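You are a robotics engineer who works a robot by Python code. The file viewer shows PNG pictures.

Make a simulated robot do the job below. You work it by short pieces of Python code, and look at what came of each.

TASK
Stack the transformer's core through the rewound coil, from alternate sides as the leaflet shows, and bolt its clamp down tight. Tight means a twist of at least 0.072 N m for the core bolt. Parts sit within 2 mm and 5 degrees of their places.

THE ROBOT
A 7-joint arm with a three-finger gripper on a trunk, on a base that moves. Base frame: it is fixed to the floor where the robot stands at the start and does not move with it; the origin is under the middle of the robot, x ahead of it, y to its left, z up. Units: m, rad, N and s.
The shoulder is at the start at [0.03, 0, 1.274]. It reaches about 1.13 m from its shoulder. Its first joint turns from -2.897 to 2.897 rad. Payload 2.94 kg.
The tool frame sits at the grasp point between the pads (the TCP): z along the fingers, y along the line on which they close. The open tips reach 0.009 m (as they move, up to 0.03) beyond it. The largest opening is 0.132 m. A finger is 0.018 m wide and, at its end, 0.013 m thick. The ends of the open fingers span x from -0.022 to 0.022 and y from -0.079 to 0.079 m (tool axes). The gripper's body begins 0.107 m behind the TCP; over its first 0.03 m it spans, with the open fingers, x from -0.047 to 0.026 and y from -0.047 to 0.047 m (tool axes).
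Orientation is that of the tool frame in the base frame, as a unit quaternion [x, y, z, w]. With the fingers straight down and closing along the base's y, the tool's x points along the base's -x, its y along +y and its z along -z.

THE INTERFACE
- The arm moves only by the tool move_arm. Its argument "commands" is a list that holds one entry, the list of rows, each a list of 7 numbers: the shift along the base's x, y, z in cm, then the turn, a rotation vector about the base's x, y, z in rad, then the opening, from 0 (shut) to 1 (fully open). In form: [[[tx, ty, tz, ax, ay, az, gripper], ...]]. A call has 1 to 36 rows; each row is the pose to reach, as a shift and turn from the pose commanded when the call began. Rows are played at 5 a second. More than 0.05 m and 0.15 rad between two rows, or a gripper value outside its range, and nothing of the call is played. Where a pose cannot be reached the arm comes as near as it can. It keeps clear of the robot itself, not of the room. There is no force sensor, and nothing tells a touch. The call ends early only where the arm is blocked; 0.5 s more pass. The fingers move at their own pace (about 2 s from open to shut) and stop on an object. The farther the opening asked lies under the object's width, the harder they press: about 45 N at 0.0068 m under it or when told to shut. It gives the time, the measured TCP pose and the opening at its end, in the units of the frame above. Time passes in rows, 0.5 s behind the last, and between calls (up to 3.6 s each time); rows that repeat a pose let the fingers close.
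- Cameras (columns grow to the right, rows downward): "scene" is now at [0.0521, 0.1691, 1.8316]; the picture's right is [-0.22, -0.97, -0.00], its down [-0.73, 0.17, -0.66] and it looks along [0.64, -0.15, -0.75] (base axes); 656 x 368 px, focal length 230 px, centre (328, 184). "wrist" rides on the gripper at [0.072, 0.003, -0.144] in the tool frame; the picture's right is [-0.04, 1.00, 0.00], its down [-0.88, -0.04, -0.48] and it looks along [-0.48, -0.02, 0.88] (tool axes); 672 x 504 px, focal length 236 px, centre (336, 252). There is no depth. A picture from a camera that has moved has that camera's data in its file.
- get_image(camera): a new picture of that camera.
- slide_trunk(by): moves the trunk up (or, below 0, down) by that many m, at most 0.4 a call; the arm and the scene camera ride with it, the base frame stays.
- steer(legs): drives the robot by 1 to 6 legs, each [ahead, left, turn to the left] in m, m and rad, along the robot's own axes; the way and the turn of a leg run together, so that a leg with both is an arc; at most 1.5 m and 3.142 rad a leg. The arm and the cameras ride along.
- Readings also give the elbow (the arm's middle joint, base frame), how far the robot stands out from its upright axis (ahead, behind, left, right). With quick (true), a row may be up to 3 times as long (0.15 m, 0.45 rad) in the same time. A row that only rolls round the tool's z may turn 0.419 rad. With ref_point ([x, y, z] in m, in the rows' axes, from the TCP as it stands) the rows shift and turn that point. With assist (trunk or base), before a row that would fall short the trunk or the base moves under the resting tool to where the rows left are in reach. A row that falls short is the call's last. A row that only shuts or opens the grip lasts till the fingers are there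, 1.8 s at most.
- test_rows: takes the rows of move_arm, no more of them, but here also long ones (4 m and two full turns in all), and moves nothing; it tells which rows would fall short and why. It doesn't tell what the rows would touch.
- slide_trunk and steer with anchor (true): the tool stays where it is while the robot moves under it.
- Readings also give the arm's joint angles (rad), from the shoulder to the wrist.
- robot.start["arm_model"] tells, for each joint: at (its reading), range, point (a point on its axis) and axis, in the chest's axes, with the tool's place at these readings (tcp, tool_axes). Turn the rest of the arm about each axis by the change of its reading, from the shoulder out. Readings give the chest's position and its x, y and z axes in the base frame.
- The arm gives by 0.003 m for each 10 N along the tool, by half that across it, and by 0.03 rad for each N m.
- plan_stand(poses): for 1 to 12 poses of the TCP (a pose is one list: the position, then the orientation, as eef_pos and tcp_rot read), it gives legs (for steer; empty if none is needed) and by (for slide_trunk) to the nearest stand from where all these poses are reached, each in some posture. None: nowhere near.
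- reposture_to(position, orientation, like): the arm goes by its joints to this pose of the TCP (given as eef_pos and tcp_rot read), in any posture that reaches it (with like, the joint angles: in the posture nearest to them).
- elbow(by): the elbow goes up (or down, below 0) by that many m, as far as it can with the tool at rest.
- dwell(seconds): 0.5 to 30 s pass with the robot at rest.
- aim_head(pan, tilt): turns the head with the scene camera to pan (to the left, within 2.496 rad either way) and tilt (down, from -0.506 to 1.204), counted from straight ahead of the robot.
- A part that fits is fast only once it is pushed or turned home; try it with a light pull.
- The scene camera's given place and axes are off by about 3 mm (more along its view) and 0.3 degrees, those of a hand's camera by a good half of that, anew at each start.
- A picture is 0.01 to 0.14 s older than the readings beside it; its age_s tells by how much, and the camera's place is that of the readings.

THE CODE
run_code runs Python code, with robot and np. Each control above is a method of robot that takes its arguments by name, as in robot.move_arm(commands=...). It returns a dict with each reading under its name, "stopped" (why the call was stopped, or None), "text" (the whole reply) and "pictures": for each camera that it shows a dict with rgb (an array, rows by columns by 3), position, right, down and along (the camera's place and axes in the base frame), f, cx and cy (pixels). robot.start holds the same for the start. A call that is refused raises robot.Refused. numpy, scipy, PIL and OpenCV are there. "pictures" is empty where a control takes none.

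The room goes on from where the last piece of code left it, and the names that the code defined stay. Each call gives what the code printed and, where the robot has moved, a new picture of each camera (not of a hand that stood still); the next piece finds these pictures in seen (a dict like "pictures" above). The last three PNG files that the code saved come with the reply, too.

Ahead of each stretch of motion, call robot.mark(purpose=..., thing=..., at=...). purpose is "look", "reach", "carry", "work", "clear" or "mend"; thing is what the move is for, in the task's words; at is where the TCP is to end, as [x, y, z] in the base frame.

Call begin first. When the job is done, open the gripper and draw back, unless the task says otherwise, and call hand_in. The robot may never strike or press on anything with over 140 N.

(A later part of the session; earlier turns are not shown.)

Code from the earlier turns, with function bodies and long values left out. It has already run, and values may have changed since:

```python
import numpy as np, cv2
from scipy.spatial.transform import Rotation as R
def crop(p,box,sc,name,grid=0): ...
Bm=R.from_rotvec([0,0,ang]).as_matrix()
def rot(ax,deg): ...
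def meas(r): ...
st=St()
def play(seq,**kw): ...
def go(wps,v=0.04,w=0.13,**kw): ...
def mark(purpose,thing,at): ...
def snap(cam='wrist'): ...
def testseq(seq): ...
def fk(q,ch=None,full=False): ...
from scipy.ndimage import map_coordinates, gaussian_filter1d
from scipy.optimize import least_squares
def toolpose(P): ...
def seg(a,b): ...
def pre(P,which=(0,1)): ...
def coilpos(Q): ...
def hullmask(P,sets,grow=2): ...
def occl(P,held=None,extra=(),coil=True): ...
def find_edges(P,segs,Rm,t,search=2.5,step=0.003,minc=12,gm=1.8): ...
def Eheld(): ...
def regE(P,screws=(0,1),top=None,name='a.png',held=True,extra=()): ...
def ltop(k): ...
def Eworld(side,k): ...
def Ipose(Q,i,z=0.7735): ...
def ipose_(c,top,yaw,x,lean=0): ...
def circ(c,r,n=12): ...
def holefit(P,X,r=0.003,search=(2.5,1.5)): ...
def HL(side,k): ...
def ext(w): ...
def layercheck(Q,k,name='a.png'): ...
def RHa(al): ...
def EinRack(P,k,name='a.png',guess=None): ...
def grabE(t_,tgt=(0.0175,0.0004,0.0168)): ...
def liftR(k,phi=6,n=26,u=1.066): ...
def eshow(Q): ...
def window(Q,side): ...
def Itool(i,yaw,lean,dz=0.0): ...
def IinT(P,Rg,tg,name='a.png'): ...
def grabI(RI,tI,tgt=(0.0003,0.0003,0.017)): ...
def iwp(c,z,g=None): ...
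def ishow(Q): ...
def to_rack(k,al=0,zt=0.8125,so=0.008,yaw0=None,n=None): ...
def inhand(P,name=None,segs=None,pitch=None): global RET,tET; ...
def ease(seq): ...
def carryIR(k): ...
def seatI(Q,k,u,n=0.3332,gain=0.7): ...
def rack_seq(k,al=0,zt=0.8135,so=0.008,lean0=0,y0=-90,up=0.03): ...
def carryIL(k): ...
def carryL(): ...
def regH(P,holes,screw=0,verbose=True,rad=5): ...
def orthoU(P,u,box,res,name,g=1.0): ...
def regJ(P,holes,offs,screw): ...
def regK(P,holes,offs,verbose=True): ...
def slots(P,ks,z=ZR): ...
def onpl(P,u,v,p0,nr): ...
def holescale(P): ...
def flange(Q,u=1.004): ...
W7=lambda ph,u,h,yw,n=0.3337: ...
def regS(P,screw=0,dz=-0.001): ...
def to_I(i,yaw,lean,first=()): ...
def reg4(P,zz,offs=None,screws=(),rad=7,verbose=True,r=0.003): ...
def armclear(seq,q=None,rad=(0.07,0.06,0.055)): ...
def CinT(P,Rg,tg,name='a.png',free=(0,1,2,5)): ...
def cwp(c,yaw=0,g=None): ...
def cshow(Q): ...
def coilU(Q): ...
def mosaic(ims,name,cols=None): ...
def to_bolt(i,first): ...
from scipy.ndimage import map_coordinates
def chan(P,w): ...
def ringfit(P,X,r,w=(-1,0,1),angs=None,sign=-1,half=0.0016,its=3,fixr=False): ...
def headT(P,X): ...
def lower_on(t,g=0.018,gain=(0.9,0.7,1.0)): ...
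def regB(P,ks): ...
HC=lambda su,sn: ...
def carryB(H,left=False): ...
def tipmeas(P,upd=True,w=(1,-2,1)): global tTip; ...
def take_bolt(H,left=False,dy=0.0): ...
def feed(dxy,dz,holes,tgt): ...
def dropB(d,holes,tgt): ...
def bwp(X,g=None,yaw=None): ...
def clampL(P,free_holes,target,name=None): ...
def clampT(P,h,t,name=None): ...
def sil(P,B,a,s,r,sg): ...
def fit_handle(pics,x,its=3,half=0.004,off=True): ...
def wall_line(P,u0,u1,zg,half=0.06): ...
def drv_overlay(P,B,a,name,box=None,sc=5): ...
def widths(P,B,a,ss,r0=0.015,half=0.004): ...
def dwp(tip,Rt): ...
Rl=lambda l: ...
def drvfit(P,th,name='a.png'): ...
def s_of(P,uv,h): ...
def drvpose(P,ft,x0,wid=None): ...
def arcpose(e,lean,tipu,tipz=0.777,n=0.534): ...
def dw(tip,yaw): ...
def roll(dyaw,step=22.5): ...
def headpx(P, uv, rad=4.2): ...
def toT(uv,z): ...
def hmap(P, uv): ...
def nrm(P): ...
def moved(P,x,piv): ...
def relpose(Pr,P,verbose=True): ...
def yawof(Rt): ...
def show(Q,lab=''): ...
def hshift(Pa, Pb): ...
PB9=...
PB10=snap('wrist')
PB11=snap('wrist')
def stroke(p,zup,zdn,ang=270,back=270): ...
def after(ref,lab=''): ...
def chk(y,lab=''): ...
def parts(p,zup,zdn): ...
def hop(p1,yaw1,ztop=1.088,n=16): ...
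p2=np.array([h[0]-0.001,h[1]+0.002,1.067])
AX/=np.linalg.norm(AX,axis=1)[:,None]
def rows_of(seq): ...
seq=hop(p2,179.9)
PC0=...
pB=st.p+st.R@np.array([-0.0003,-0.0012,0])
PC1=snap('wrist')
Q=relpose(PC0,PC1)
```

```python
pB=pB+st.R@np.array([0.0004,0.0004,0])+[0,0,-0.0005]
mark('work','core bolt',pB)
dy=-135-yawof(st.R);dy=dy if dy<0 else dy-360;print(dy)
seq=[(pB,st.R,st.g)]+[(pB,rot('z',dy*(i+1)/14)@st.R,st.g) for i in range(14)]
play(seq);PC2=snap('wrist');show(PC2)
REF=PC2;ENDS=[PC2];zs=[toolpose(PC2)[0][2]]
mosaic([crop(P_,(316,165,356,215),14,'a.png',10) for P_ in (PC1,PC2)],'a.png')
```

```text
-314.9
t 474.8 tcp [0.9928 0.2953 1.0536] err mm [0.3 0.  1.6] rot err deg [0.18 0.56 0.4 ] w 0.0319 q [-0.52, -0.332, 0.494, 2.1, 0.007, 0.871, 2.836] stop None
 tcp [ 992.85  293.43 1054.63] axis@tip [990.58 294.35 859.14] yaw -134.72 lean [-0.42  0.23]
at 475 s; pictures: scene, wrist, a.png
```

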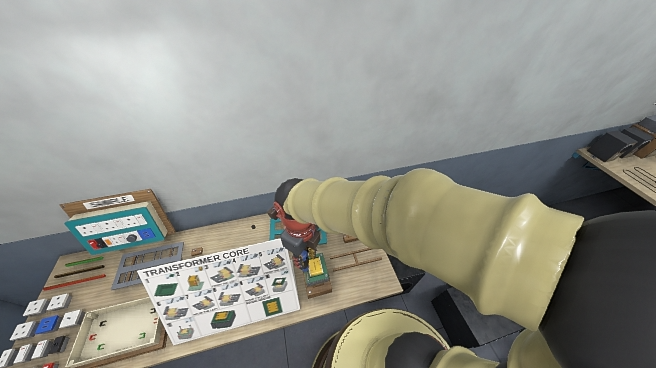

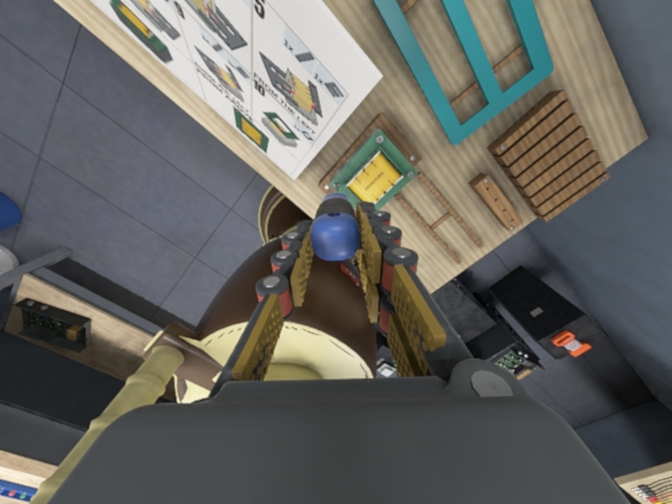

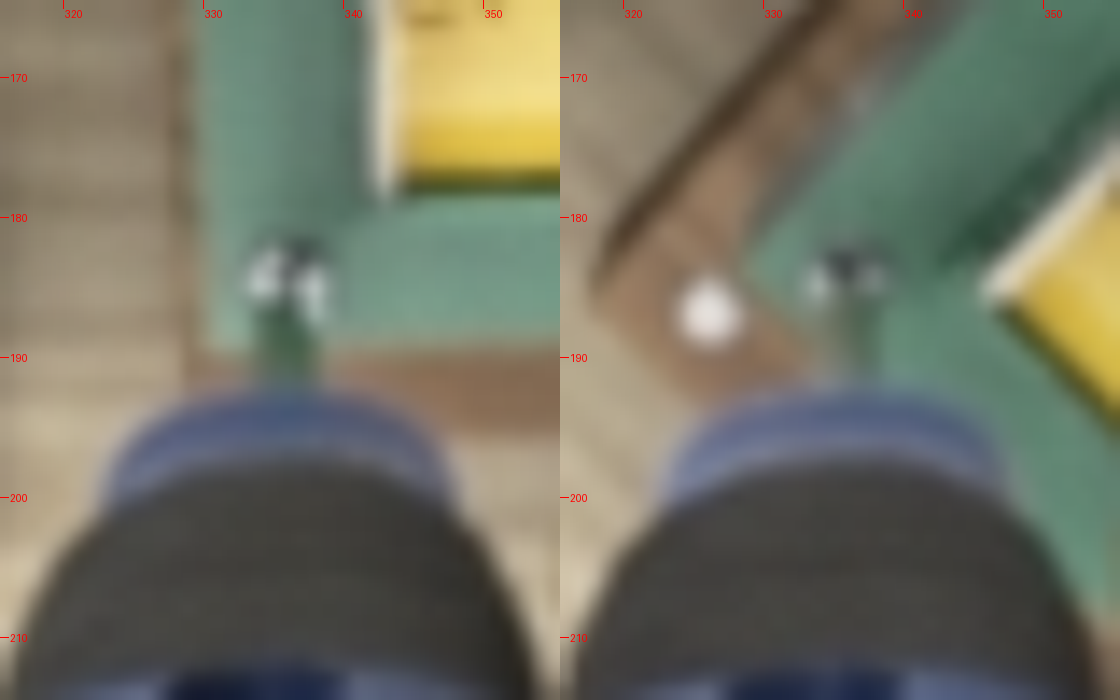

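```python
def lagnow(): return np.degrees(R.from_matrix(meas(st.r)[1]@st.R.T).as_rotvec())[2]
def strokes(n,dz=0.0042):
    for k in range(n):
        stroke(pB,zs[-1]+0.0065,zs[-1]-dz);after(REF,'end%d'%(len(zs)+1));adv=(zs[-2]-zs[-1])*1000;print('advance %.2f lag %.2f'%(adv,lagnow()))
        if adv<0.3 or adv>1.1 or lagnow()>0.65: print('check');break
strokes(2)
```

```text
t 480.7 tcp [0.9924 0.2948 1.0559] err mm [-0.1 -0.5  5.5] rot err deg [0.14 0.22 0.07] w 0.0319 q [-0.524, -0.325, 0.487, 2.096, 0.002, 0.88, 2.845] stop None
end2 tcp [ 992.31  294.11 1056.87] axis@tip [991.11 294.53 861.37] yaw -134.91 lean [-0.1   0.08]
give mm 6.44 handle [array([0.05, 0.69]), array([-0.01, -0.24]), array([-0.01, -0.25])]
advance -2.24 lag 0.07
check
at 481 s; pictures: scene, wrist, a.png
```

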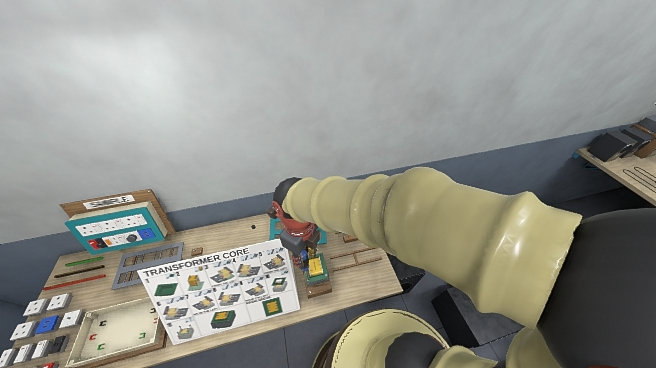

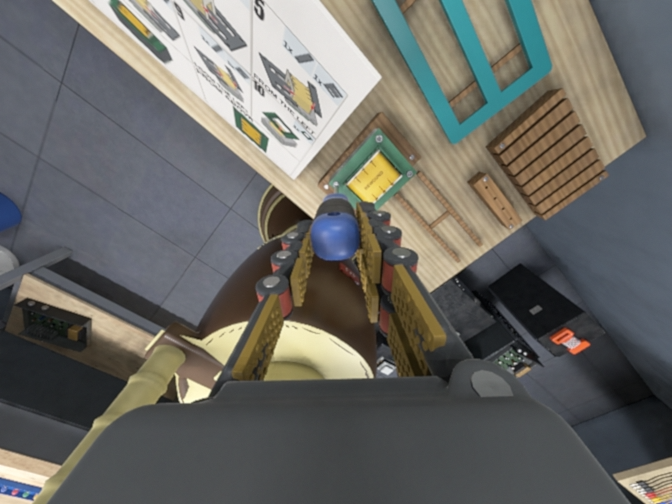

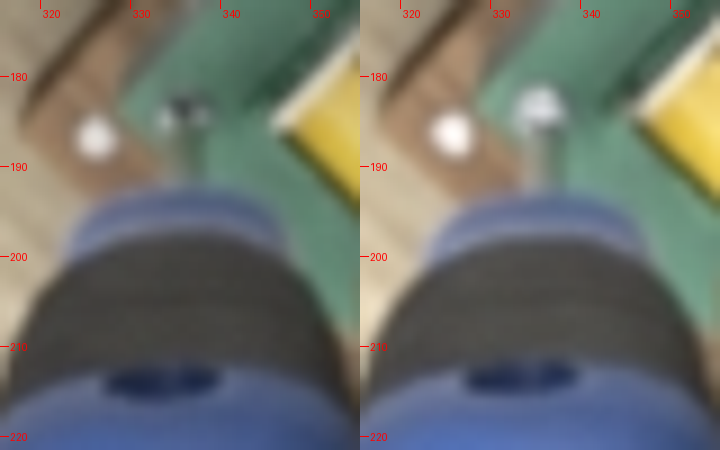

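```python
zs.pop();ENDS.pop()
pU=np.r_[pB[:2],1.062];Ra=st.R.copy()
mark('mend','core bolt',pU)
play([((st.p+pU)/2,Ra,st.g),(pU,Ra,st.g)]+[(pU,rot('z',22.5*(i+1))@Ra,st.g) for i in range(12)])
PC3=snap('wrist');show(PC3);print(hshift(PC2,PC3),hshift(PB9,PC3),hshift(PB9,PC2))
mosaic([crop(P_,(320,172,350,207),18,'a.png',5) for P_ in (PB11,PC0,PC3)],'a.png')
```

```text
t 483.9 tcp [0.9932 0.2941 1.0608] err mm [ 0.7 -1.2 -1.2] rot err deg [ 0.05 -0.25 -0.16] w 0.0319 q [-0.527, -0.332, 0.478, 2.098, -0.003, 0.897, -1.857] stop None
 tcp [ 990.72  293.72 1063.04] axis@tip [991.78 294.6  867.54] yaw 134.87 lean [0.27 0.01]
[array([-0.85,  0.48]), array([-0.19, -0.1 ]), array([ 0.52, -0.24])] [array([0.48, 0.8 ]), array([-0.36, -0.41]), array([0.11, 0.05])] [array([1.33, 0.2 ]), array([ 0.11, -0.07]), array([-0.16,  0.43])]
at 484 s; pictures: scene, wrist, a.png
```

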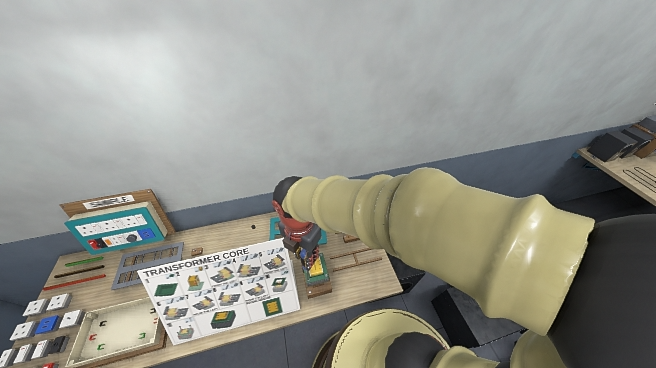

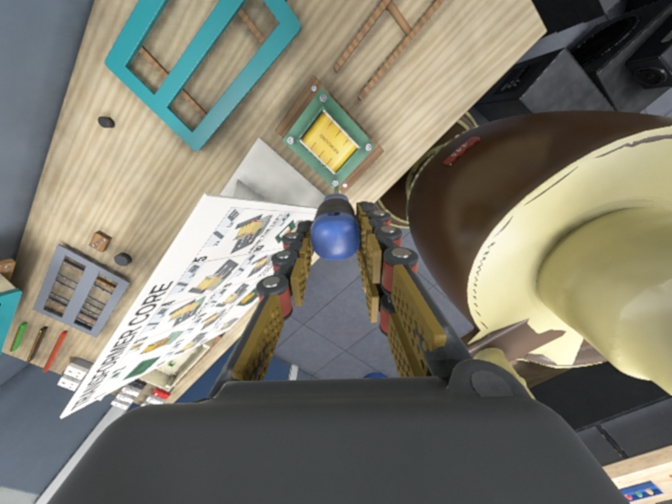

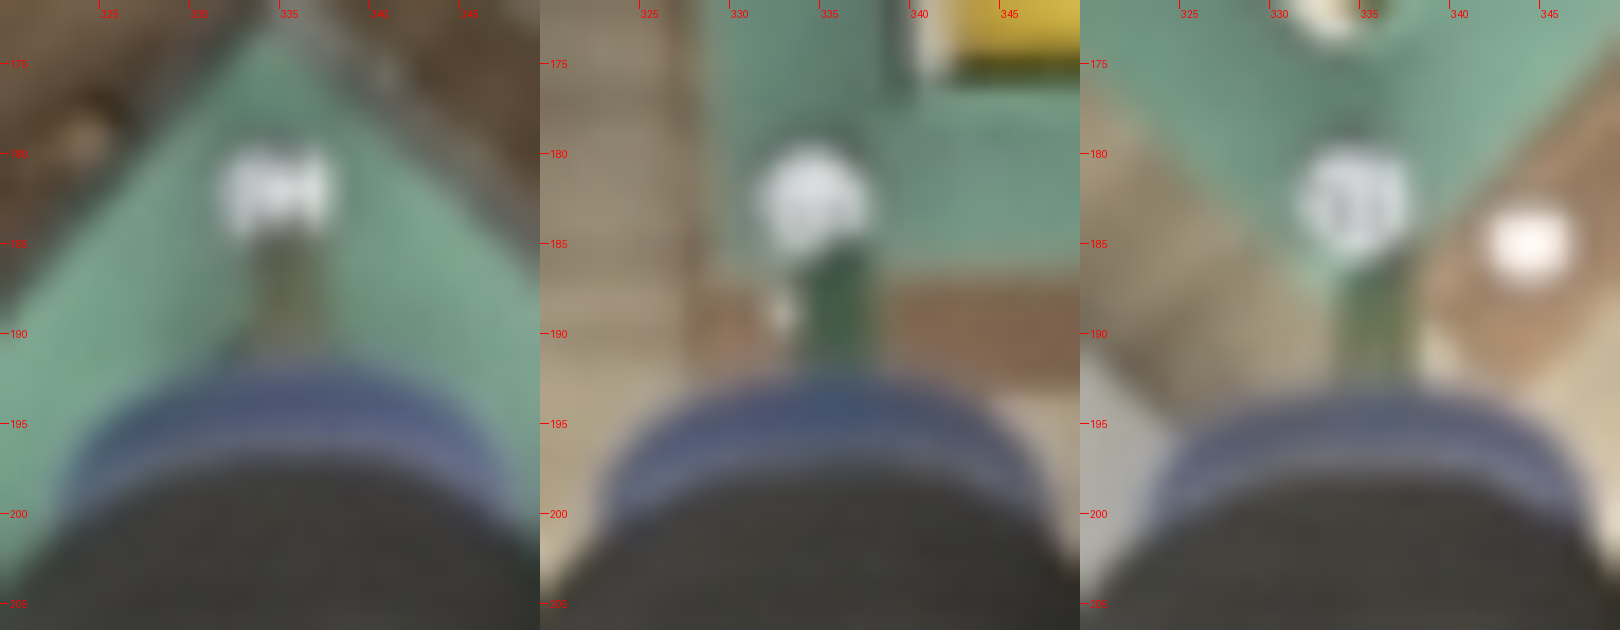

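```python
def headfit(P,uv=(335.3,183.2)):
    im=P['rgb'].astype(float);g=(im[...,1]-0.5*(im[...,0]+im[...,2]))/(im.mean(2)+10);L=im.mean(2);u,v=uv
    # coarse: brightest non-green disc
    sc=cv2.GaussianBlur(np.clip(0.12-g,0,0.12)*L,(0,0),2.0);w=sc[176:189,329:343];k=np.unravel_index(w.argmax(),w.shape);u,v=329+k[1],176+k[0]
    rr=3.0
    for it in range(4):
        pts=[]
        for a in np.radians(np.arange(155,386,10)):
            s=np.arange(1.6,4.7,0.05);y=map_coordinates(g,[v+s*np.sin(a),u+s*np.cos(a)],order=3)*0.5/0.2-map_coordinates(L,[v+s*np.sin(a),u+s*np.cos(a)],order=3)/200
            d=gaussian_filter1d(y,4,order=1,mode='nearest');k=d.argmax()
            if 0<k<len(s)-1: pts.append([u+s[k]*np.cos(a),v+s[k]*np.sin(a)])
        pts=np.array(pts);so=least_squares(lambda x:np.r_[np.linalg.norm(pts-x[:2],axis=1)-x[2],3*(x[2]-3.05)],[u,v,rr],loss='soft_l1',f_scale=0.2);u,v,rr=so.x
    return np.array([u,v])
def band(P):
    im=P['rgb'].astype(float);b=im[...,2];cs=np.arange(326,346);rs=[]
    for c in cs:
        s=np.arange(194.5,202,0.05);y=map_coordinates(b,[s,np.full_like(s,c)],order=3);rs.append(s[gaussian_filter1d(y,6,order=1,mode='nearest').argmin()])
    rs=np.array(rs);so=least_squares(lambda x:x[1]+x[2]*np.abs(cs-x[0])**2.5-rs,[335.5,197,0.005],loss='soft_l1',f_scale=0.1);return so.x[:2]
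for nm in 'PB1 PB2 PB4 PB5 PB6 PB7 PB8 PB9 PB10 PB11 PB12 PB13 Pend1 PL3 PC0 PC1 PC2 PC3'.split():
    P_=globals()[nm]
    try: hh=headfit(P_).round(2)
    except Exception as e: hh=None
    print(nm,band(P_).round(2),hh)
```

```text
PB1 [335.61 197.7 ] [333.37 178.14]
PB2 [335.64 197.72] [334.79 185.23]
PB4 [335.64 197.79] [341.83 176.32]
PB5 [335.73 197.91] [342.39 175.92]
PB6 [335.71 197.06] [341.31 174.75]
PB7 [336.02 196.68] [328.79 176.28]
PB8 [335.82 196.67] [343.24 187.46]
PB9 [335.73 196.73] [344.29 186.2 ]
PB10 [335.82 196.79] [340.22 188.91]
PB11 [335.83 196.77] [334.89 182.52]
PB12 [335.84 196.71] [341.56 176.35]
PB13 [335.77 196.84] [343.1  175.84]
Pend1 [335.67 197.  ] [342.57 174.71]
PL3 [335.77 197.32] [341.33 187.5 ]
PC0 [335.84 197.32] [334.75 182.73]
PC1 [335.91 197.26] [328.46 186.62]
PC2 [335.9  197.22] [327.56 188.25]
PC3 [335.76 197.71] [342.51 187.12]
at 484 s; pictures: none, as the robot has not moved
```

```python
pA=st.p+st.R@np.array([0.0033,-0.0013,0]);pA[2]=1.0512
mark('mend','core bolt',pA)
go([(np.r_[pA[:2],1.0615],None,None,0.004),(pA,None,None,0.004)])
PC4=snap('wrist');Q=relpose(PC3,PC4);show(PC3);show(Q);print(st.p,band(PC4))
mosaic([crop(P_,(320,172,350,207),18,'a.png',5) for P_ in (PC3,PC4)],'a.png')
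```

```text
t 484.8 tcp [0.9938 0.2968 1.0529] err mm [-0.1 -1.7  1.7] rot err deg [-0.04 -0.32 -0.28] w 0.0319 q [-0.52, -0.316, 0.489, 2.094, -0.005, 0.876, -1.861] stop None
rel n 50 med 0.11
 tcp [ 990.72  293.72 1063.04] axis@tip [991.78 294.6  867.54] yaw 134.87 lean [0.27 0.01]
 tcp [ 991.38  297.78 1054.82] axis@tip [993.12 298.46 859.33] yaw 134.78 lean [ 0.47 -0.05]
[0.9939 0.2986 1.0512] [335.8159 197.6783]
at 485 s; pictures: scene, wrist, a.png
```

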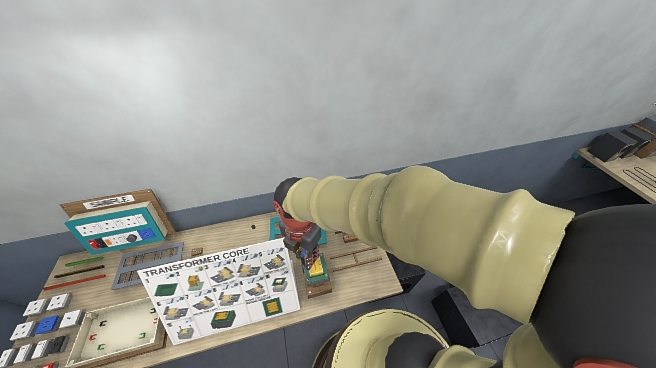

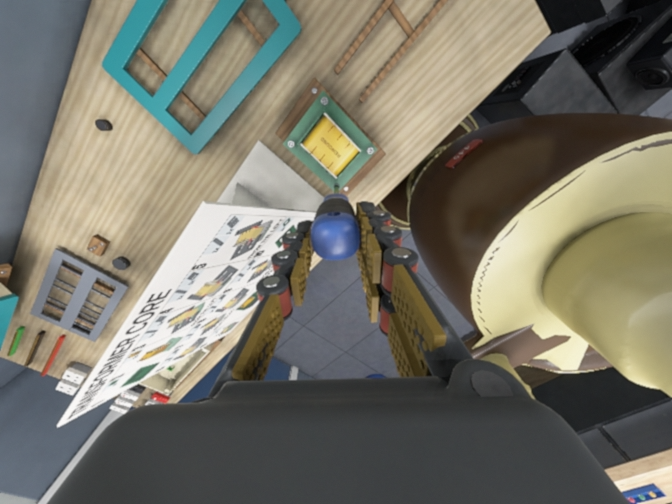

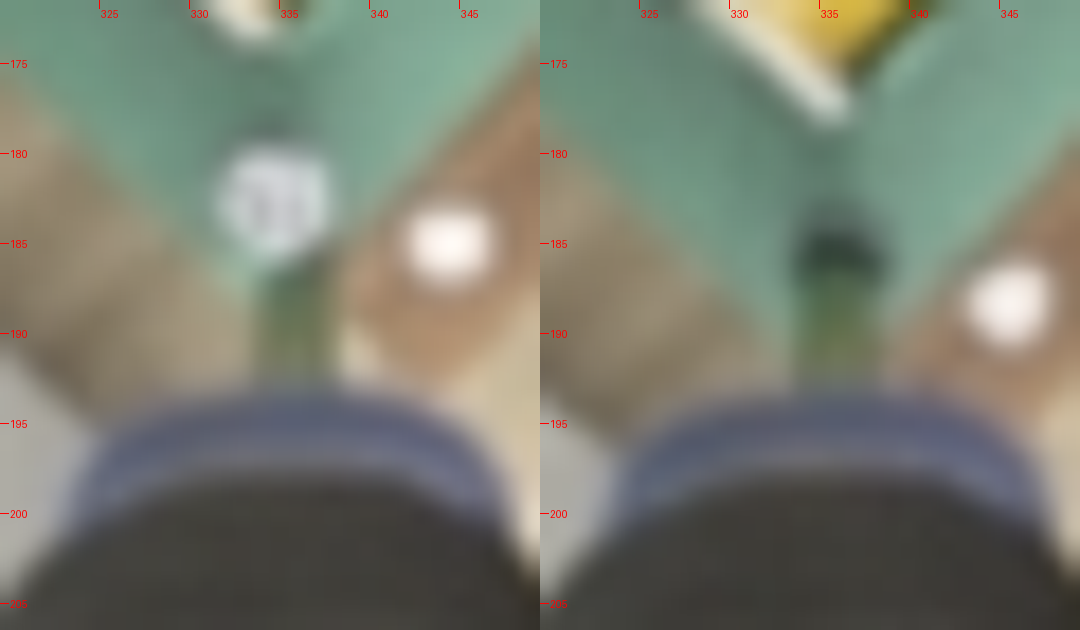

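```python
Ra=st.R.copy();pT=pA+Ra@np.array([-0.009,0,0]);pB=pA+Ra@np.array([-0.004,0,0]);pB[2]=pT[2]=1.0504
mark('work','core bolt',pB)
go([(pT,None,None,0.002)]);PC5=snap('wrist');print(band(PC5))
play([((pT+pB)/2,Ra,st.g),(pB,Ra,st.g)]+[(pB,rot('z',-22.5*(i+1))@Ra,st.g) for i in range(12)])
after(REF,'end2');print(band(ENDS[-1]),pB,(zs[-2]-zs[-1])*1000)
```

```text
t 486.1 tcp [0.9881 0.292  1.0532] err mm [ 0.5 -0.2  2.8] rot err deg [ 0.57 -0.72  0.29] w 0.0319 q [-0.55, -0.321, 0.489, 2.098, -0.019, 0.874, -1.827] stop None
[336.0654 196.5432]
t 489.3 tcp [0.9911 0.2958 1.0537] err mm [0.  0.  3.3] rot err deg [-0.1   0.13 -0.18] w 0.0319 q [-0.525, -0.319, 0.489, 2.098, 0.005, 0.873, 2.847] stop None
end2 tcp [ 991.16  294.12 1053.39] axis@tip [990.06 293.85 857.89] yaw -135.07 lean [-0.07 -0.12]
give mm 2.99 handle [array([ 0.15, -0.  ]), array([-0.03,  0.05]), array([-0.02,  0.03])]
[336.1035 197.0575] [0.9911 0.2957 1.0504] 1.2348848385654865
at 489 s; pictures: scene, wrist, a.png
```

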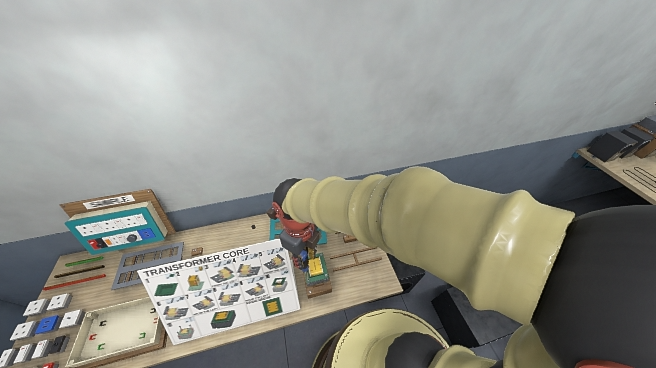

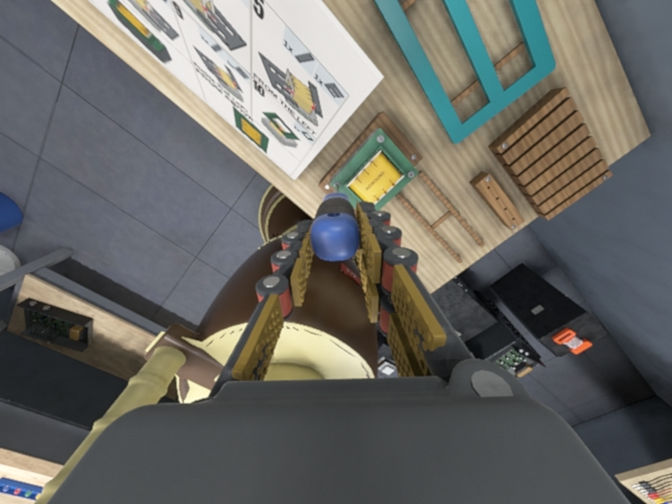

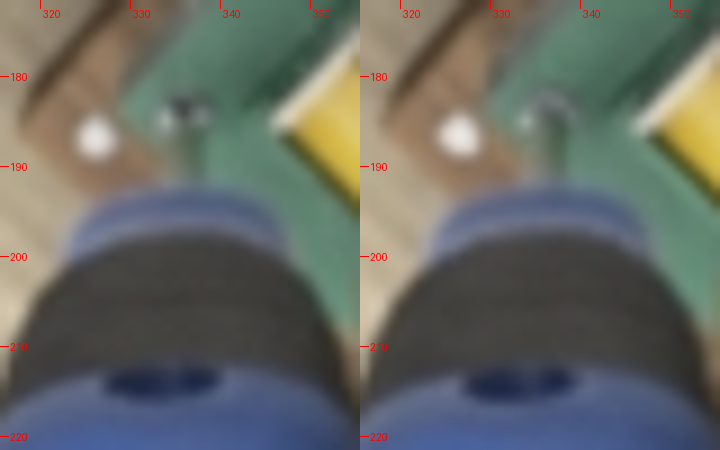

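```python
def headfit(P):
    im=P['rgb'].astype(float);g=(im[...,1]-0.5*(im[...,0]+im[...,2]))/(im.mean(2)+10);L=im.mean(2)
    sc=cv2.GaussianBlur(np.clip(0.12-g,0,0.12)*L,(0,0),2.0);w=sc[179:187,332:340];k=np.unravel_index(w.argmax(),w.shape);u,v=332+k[1],179+k[0];rr=3.0
    for it in range(4):
        pts=[]
        for a in np.radians(np.arange(155,386,10)):
            s=np.arange(1.6,4.7,0.05);y=map_coordinates(g,[v+s*np.sin(a),u+s*np.cos(a)],order=3)*0.5/0.2-map_coordinates(L,[v+s*np.sin(a),u+s*np.cos(a)],order=3)/200
            d=gaussian_filter1d(y,4,order=1,mode='nearest');k=d.argmax()
            if 0<k<len(s)-1: pts.append([u+s[k]*np.cos(a),v+s[k]*np.sin(a)])
        pts=np.array(pts);so=least_squares(lambda x:np.r_[np.linalg.norm(pts-x[:2],axis=1)-x[2],3*(x[2]-3.05)],[u,v,rr],loss='soft_l1',f_scale=0.2);u,v,rr=so.x
    return np.array([u,v])
print([headfit(P_).round(2) for P_ in (PB11,PC0,PC3,PB10)])
def aim(P,dz):
    hh=headfit(P)+[0,0.15*dz*1000];b=band(P);tp=np.array([335.5+1.5*(b[0]-335.75),183.9+2.3*(b[1]-196.7)])
    d=np.array([(tp[1]-hh[1])*0.00143,(hh[0]-tp[0])*0.00141,0]);print('head',hh.round(2),'tip',tp.round(2),'shift',(d*1000).round(1));return d
UPS=[]
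def windback():
    pU=np.r_[pB[:2],zs[-1]+0.007];Ra=st.R.copy();back=135-yawof(Ra);n=int(np.ceil(back/23))
    mark('work','core bolt',pU)
    play([(pU,Ra,st.g)]+[(pU,rot('z',back*(i+1)/n)@Ra,st.g) for i in range(n)]);P=snap('wrist');UPS.append(P);return aim(P,0.007)
def drive(d,ang=270,dz=0.0042):
    Ra=st.R.copy();a=st.p+Ra@d;dn=np.r_[pB[:2],zs[-1]-dz];n=int(np.ceil(ang/22.5-1e-9))
    mark('work','core bolt',dn)
    play([(a-[0,0,0.001],Ra,st.g),(np.r_[a[:2],zs[-1]+0.001],Ra,st.g),(np.r_[a[:2],zs[-1]-0.003],Ra,st.g),(dn,Ra,st.g)]+[(dn,rot('z',-ang*(i+1)/n)@Ra,st.g) for i in range(n)])
d=windback()
mosaic([crop(P_,(320,172,350,207),18,'a.png',5) for P_ in (PC3,UPS[-1])],'b.png')
if np.linalg.norm(d)<0.0035:
    drive(d);after(REF,'end');print('adv',(zs[-2]-zs[-1])*1000,band(ENDS[-1]))
```

```text
[array([334.89, 182.52]), array([334.75, 182.73]), array([334.75, 182.66]), array([335.38, 183.26])]
t 492.4 tcp [0.9918 0.2945 1.0582] err mm [ 0.7 -1.2 -2.2] rot err deg [-0.02 -0.16  0.07] w 0.0319 q [-0.529, -0.326, 0.478, 2.098, -0.003, 0.89, -1.857] stop None
head [335.9  183.86] tip [335.84 184.52] shift [0.9 0.1 0. ]
t 495.9 tcp [0.9916 0.2959 1.052 ] err mm [0.5 0.2 2.8] rot err deg [-0.35 -0.08  0.24] w 0.0319 q [-0.525, -0.314, 0.487, 2.094, 0.003, 0.874, 2.845] stop None
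end tcp [ 991.01  294.61 1052.75] axis@tip [990.35 293.91 857.25] yaw -134.89 lean [ 0.05 -0.25]
give mm 3.56 handle [array([ 0.14, -0.01]), array([-0.05,  0.15]), array([-0.06,  0.05])]
adv 0.6396723487853695 [336.0971 197.0594]
at 496 s; pictures: scene, wrist, b.png, a.png
```

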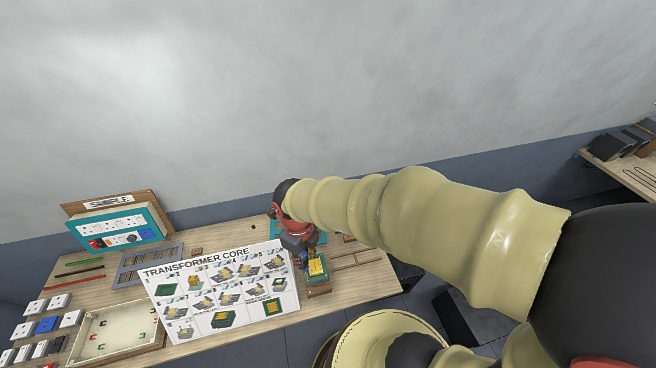

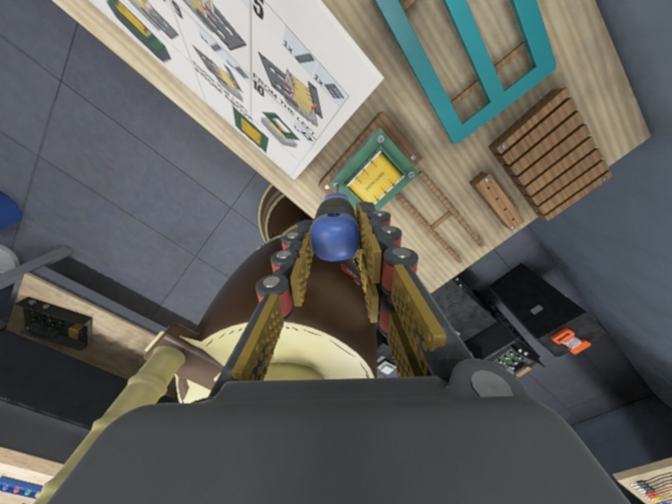

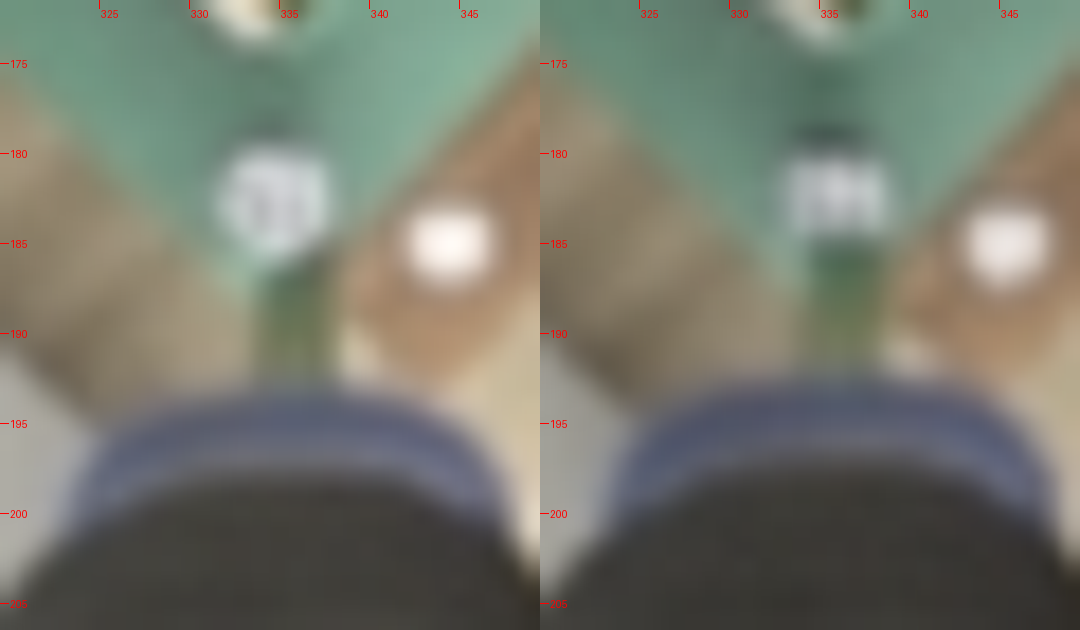

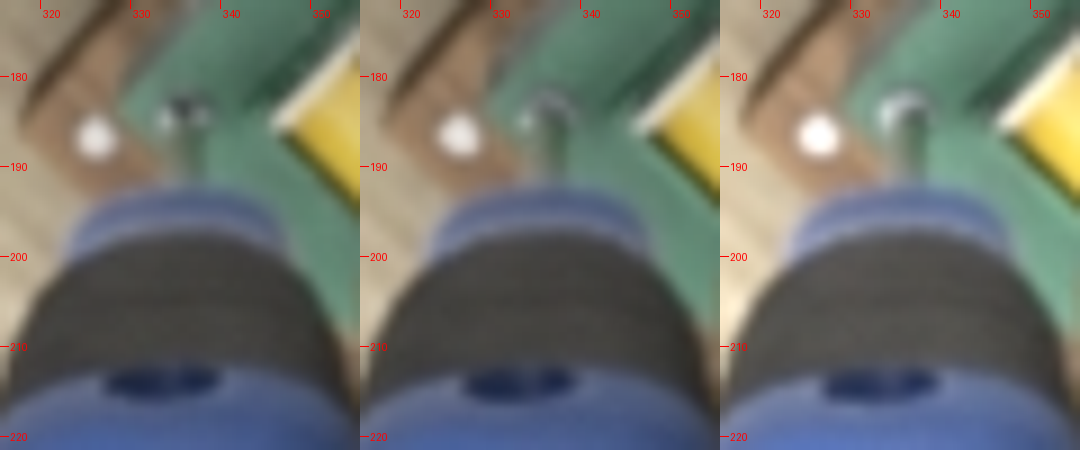

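```python
def full():
    d=windback()
    if np.linalg.norm(d)>0.0035: print('aim off');return False
    drive(d);after(REF,'end');adv=(zs[-2]-zs[-1])*1000;print('adv %.2f total %.2f lag %.2f'%(adv,(zs[0]-zs[-1])*1000,lagnow()),band(ENDS[-1]).round(2))
    return 0.3<adv<1.1 and lagnow()<0.65
full()
```

```text
t 499.1 tcp [0.9909 0.2933 1.0582] err mm [-0.2 -2.5 -1.6] rot err deg [-0.11 -0.23 -0.05] w 0.0319 q [-0.529, -0.325, 0.478, 2.098, -0.003, 0.888, -1.855] stop None
head [336.17 183.53] tip [336.17 184.58] shift [ 1.5 -0.   0. ]
t 502.8 tcp [0.9896 0.2957 1.0521] err mm [-1.5  0.   3.5] rot err deg [0.01 0.11 0.07] w 0.0319 q [-0.525, -0.314, 0.487, 2.098, 0.003, 0.871, 2.845] stop None
end tcp [ 991.07  294.26 1052.24] axis@tip [990.11 294.18 856.74] yaw -134.91 lean [-0.03 -0.06]
give mm 3.69 handle [array([0.16, 0.05]), array([-0.06,  0.1 ]), array([-0.02,  0.  ])]
adv 0.51 total 2.38 lag 0.07 [335.93 197.26]
at 503 s; pictures: scene, wrist, a.png
```

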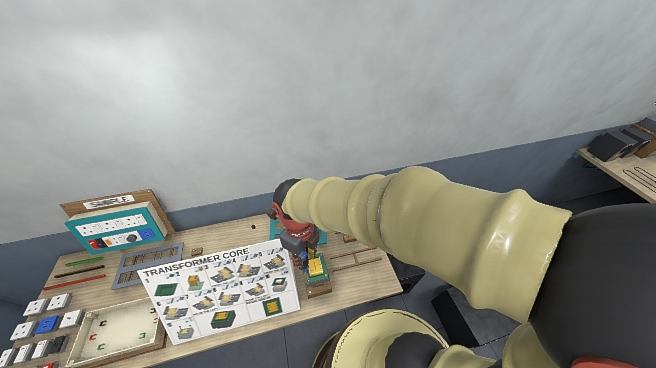

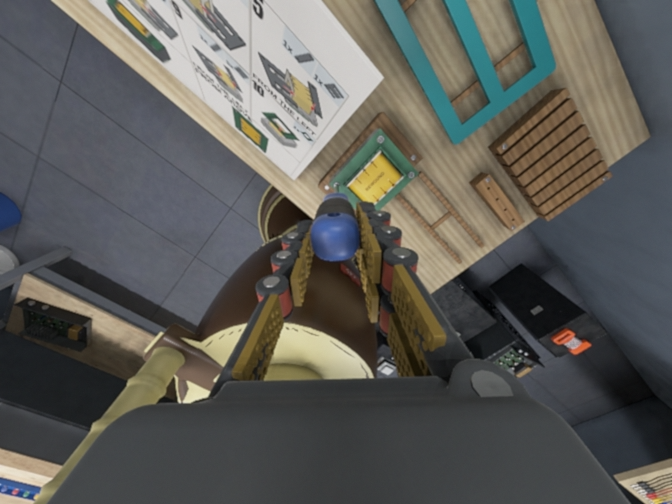

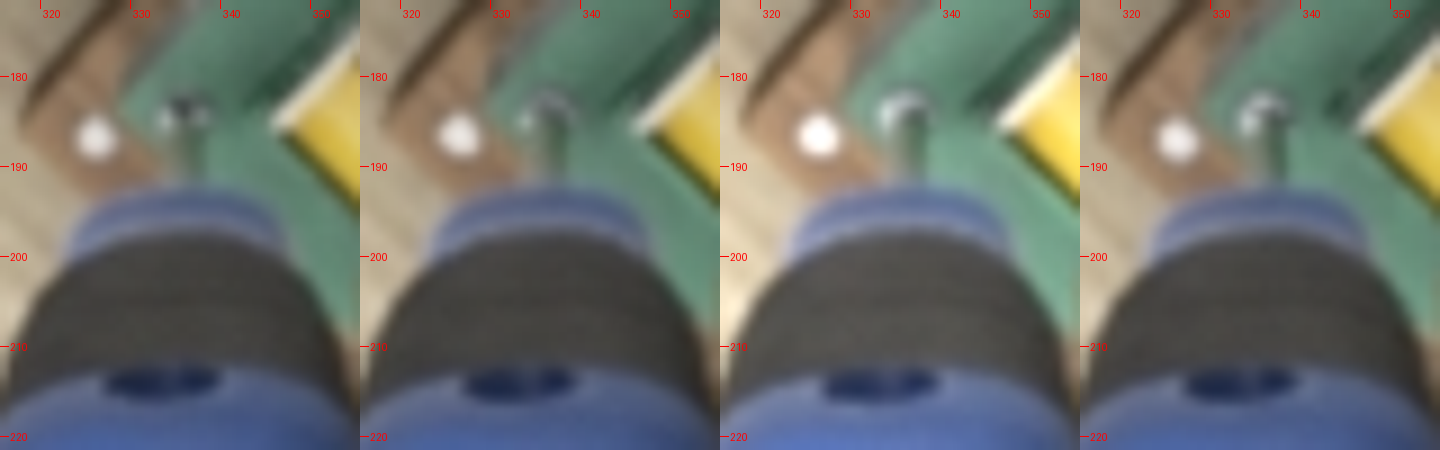

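```python
def careful(steps,lim=0.65):
    d=windback()
    if np.linalg.norm(d)>0.0035: print('aim off');return None
    drive(d,steps[0]);lg=lagnow();print('yaw %.0f lag %.2f'%(yawof(st.R),lg))
    for a in steps[1:]:
        if lg>lim: break
        play(roll(-a));lg=lagnow();print('yaw %.0f lag %.2f'%(yawof(st.R),lg))
    if abs(yawof(st.R)+135)<1:
        after(REF,'end');print('adv %.2f total %.2f'%((zs[-2]-zs[-1])*1000,(zs[0]-zs[-1])*1000),band(ENDS[-1]).round(2))
    return lg
careful([135,135])
```

```text
t 505.9 tcp [0.9906 0.2952 1.0591] err mm [-0.4 -0.5 -0.1] rot err deg [-0.07  0.09 -0.05] w 0.0319 q [-0.527, -0.326, 0.476, 2.1, 0.0, 0.885, -1.861] stop None
head [336.9  183.25] tip [335.82 185.06] shift [2.6 1.5 0. ]
t 508.2 tcp [0.991  0.2959 1.0507] err mm [-0.1  0.2  2.7] rot err deg [-0.53 -0.49  0.06] w 0.0319 q [-0.529, -0.309, 0.487, 2.093, -0.003, 0.88, 0.497] stop None
yaw -0 lag 0.06
t 509.9 tcp [0.9908 0.2955 1.0504] err mm [-0.2 -0.3  2.4] rot err deg [0.   0.   0.24] w 0.0319 q [-0.527, -0.318, 0.489, 2.103, 0.0, 0.866, 2.847] stop None
yaw -135 lag 0.24
end tcp [ 991.36  293.74 1051.73] axis@tip [990.55 293.93 856.23] yaw -134.84 lean [0.01 0.02]
give mm 3.68 handle [array([ 0.02, -0.01]), array([-0.  ,  0.19]), array([0.02, 0.14])]
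adv 0.52 total 2.90 [336.11 196.98]
at 510 s; pictures: scene, wrist, a.png
```

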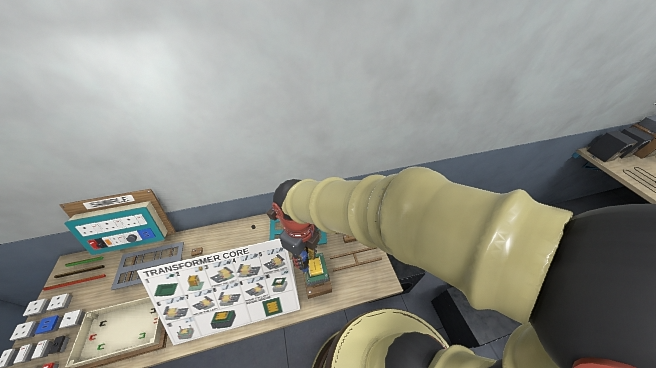

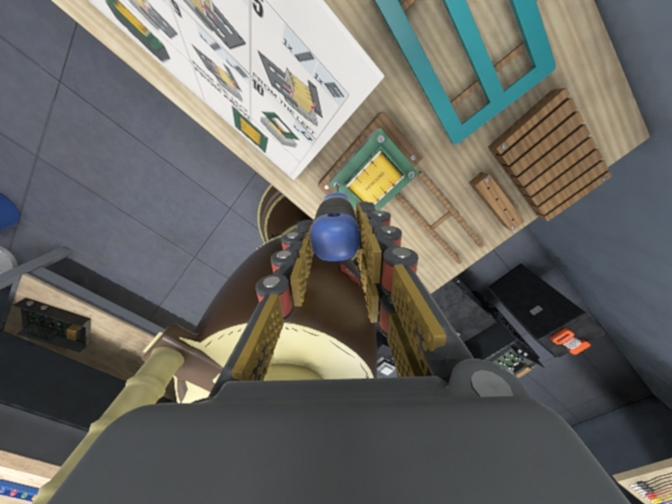

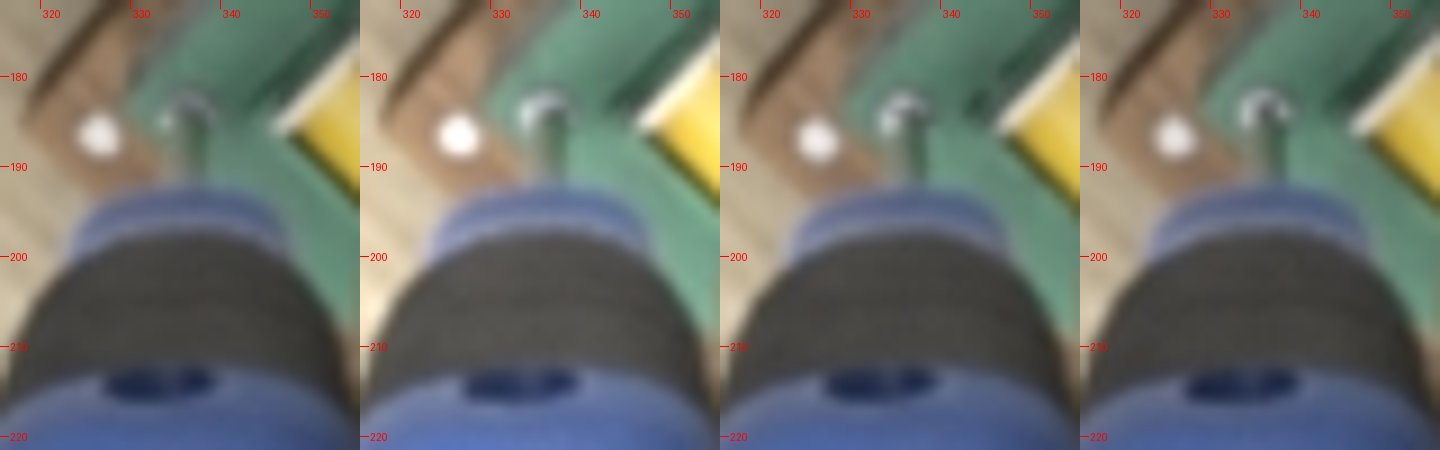

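```python
careful([90,45,45,45,45])
P=snap('wrist');mosaic([crop(P,(300,150,372,230),10,'b.png',10)],'b.png')
```

```text
t 512.9 tcp [0.9896 0.2956 1.0578] err mm [-1.5 -0.1 -0.9] rot err deg [ 0.05 -0.25 -0.05] w 0.0319 q [-0.532, -0.325, 0.478, 2.1, -0.005, 0.885, -1.852] stop None
head [336.57 183.18] tip [335.92 184.38] shift [1.7 0.9 0. ]
t 514.9 tcp [0.9915 0.2946 1.0501] err mm [ 0.4 -1.1  2.6] rot err deg [-0.15 -0.33  0.56] w 0.0319 q [-0.527, -0.312, 0.489, 2.096, -0.003, 0.874, -0.298] stop None
yaw 45 lag 0.56
t 515.7 tcp [0.9912 0.2942 1.0501] err mm [ 0.1 -1.6  2.6] rot err deg [-0.32 -0.35  0.48] w 0.0319 q [-0.527, -0.312, 0.489, 2.098, -0.002, 0.874, 0.489] stop None
yaw -0 lag 0.48
t 516.5 tcp [0.9917 0.2951 1.0506] err mm [ 0.6 -0.7  3.1] rot err deg [-0.41 -0.04  1.1 ] w 0.0319 q [-0.524, -0.309, 0.489, 2.094, 0.007, 0.876, 1.257] stop None
yaw -45 lag 1.10
at 516 s; pictures: scene, wrist, b.png
```

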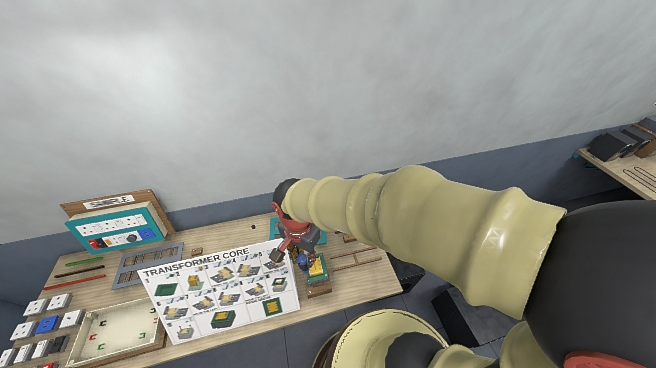

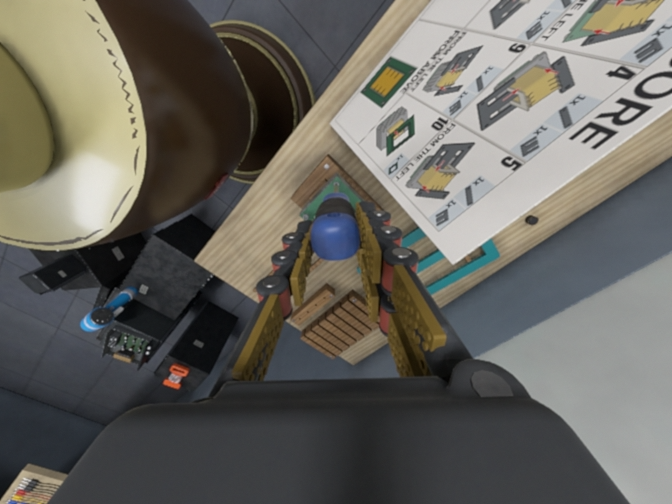

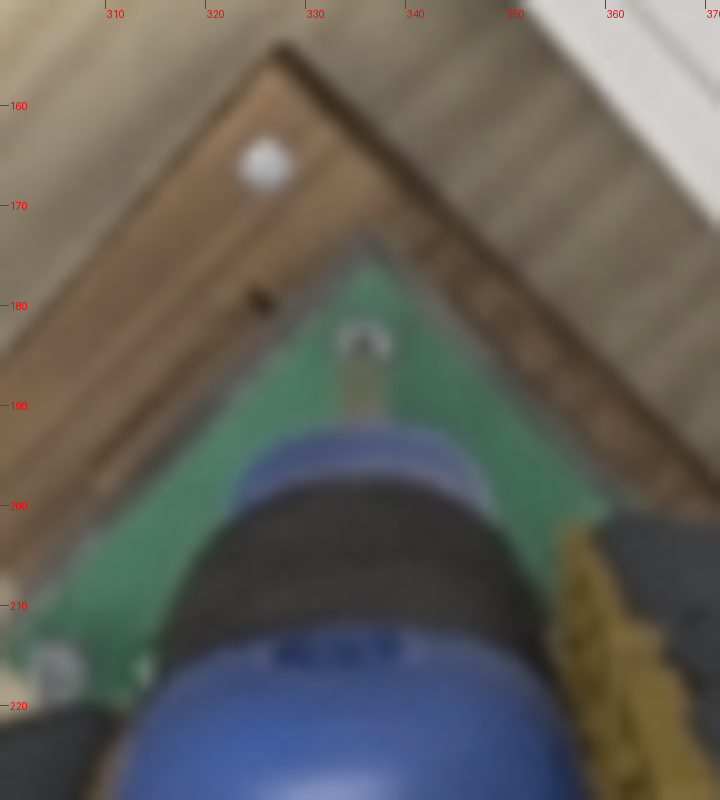

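```python
def release(back=2.5):
    P0=snap('wrist');p0=toolpose(P0)[0];zseat=st.p[2]+0.0039
    Rr=rot('z',back)@st.R;pU=np.r_[st.p[:2],zseat+0.003]
    mark('clear','core bolt',pU)
    play([(st.p.copy(),Rr,st.g),(st.p+[0,0,0.001],Rr,st.g),(np.r_[st.p[:2],zseat],Rr,st.g),(pU,Rr,st.g)])
    P=snap('wrist');Q=relpose(P0,P);show(P0,'tight');show(Q,'eased');print('rose %.2f of about 3.0; yaw change %.2f of %.1f'%((toolpose(Q)[0][2]-p0[2])*1000,yawof(toolpose(Q)[1])-yawof(toolpose(P0)[1]),back))
    mosaic([crop(P_,(300,150,372,230),8,'a.png',10) for P_ in (P0,P)],'a.png');return P0,P
PT2,PE2=release()
```

```text
t 517.6 tcp [0.9906 0.2952 1.0532] err mm [-0.5 -0.6 -1.2] rot err deg [-0.19 -0.31 -0.12] w 0.0319 q [-0.529, -0.318, 0.485, 2.1, -0.002, 0.878, 1.241] stop None
rel n 3 med 0.00
tight tcp [ 994.23  295.11 1050.53] axis@tip [994.24 292.23 855.05] yaw -44.07 lean [ 0.04 -0.6 ]
eased tcp [ 991.71  296.59 1048.86] axis@tip [994.23 293.96 853.39] yaw -42.92 lean [ 0.77 -0.52]
rose -1.67 of about 3.0; yaw change 1.14 of 2.5
at 518 s; pictures: scene, wrist, a.png
```

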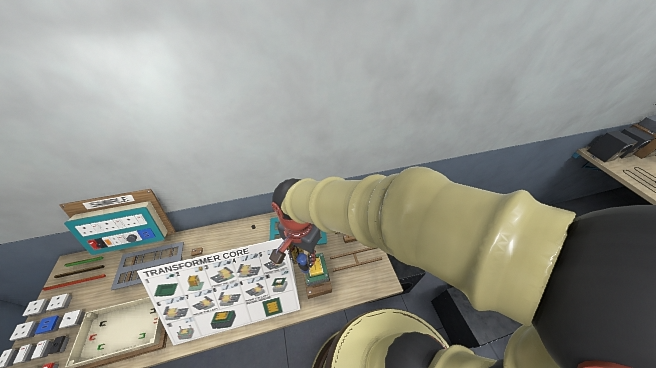

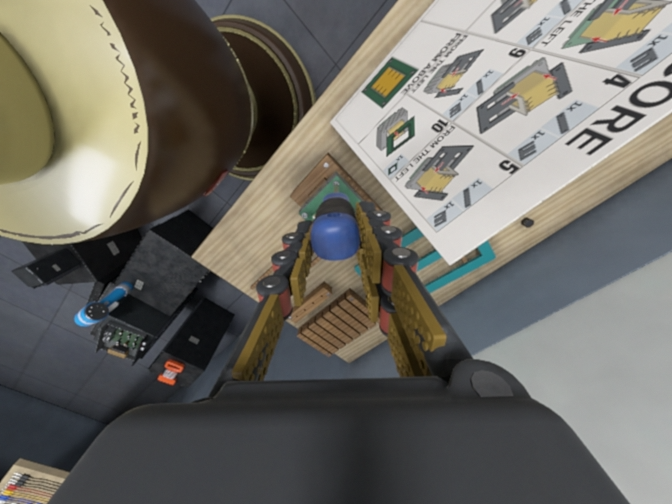

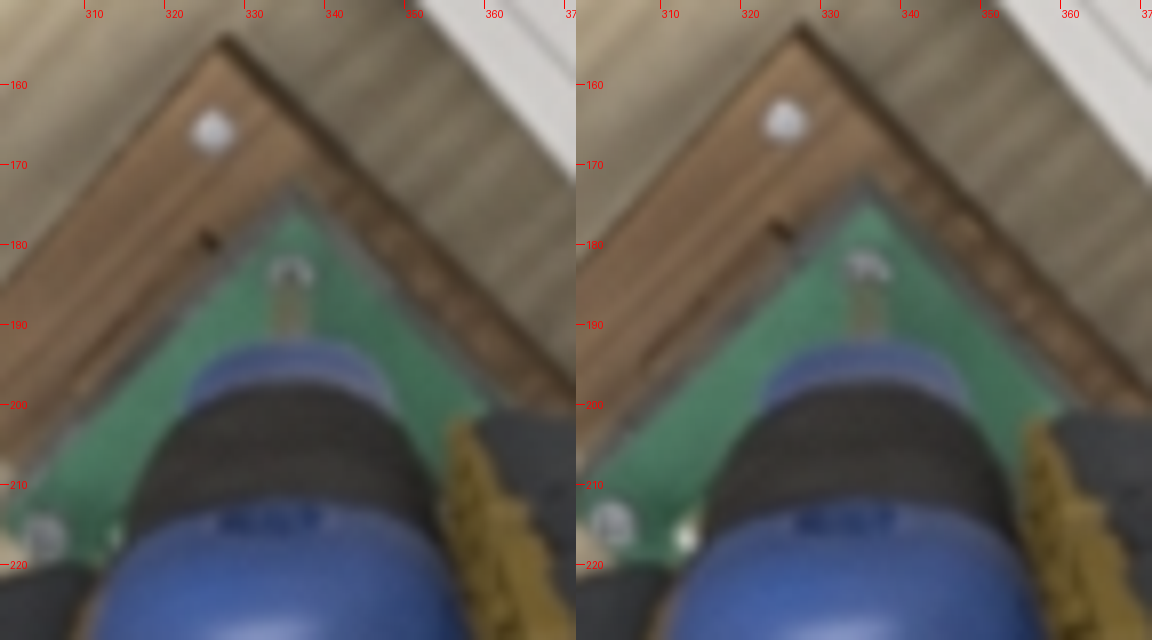

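```python
h=HC(1,-1);p3=np.array([h[0]-0.002,h[1]+0.0028,1.064])
seq=hop(p3,179.9,ztop=1.078,n=12);armclear(seq)
if testseq(seq):
    mark('carry','screwdriver',p3)
    play(seq,quick=True)
    PD0_=snap('wrist');show(PD0_);d=aim(PD0_,0.0085)
    crop(PD0_,(316,165,356,215),14,'a.png',10);crop(PD0_,(270,85,355,200),9,'b.png',10)
```

```text
arm-leaf 198 arm-wall 322 q end [-0.34 -0.38  0.47  2.14  0.    0.9  -2.84] j6 min 0.90
every row is in reach
t 520.4 tcp [1.0557 0.2952 1.0638] err mm [-0.6 -0.8 -0.2] rot err deg [ 0.11  0.2  -0.19] w 0.0319 q [-0.346, -0.389, 0.469, 2.159, 0.005, 0.897, -2.824] stop None
 tcp [1055.6   294.64 1064.51] axis@tip [1054.42  295.91  869.01] yaw 179.68 lean [-0.2   0.16]
head [336.47 183.97] tip [335.56 185.25] shift [1.8 1.3 0. ]
at 520 s; pictures: scene, wrist, a.png, b.png
```

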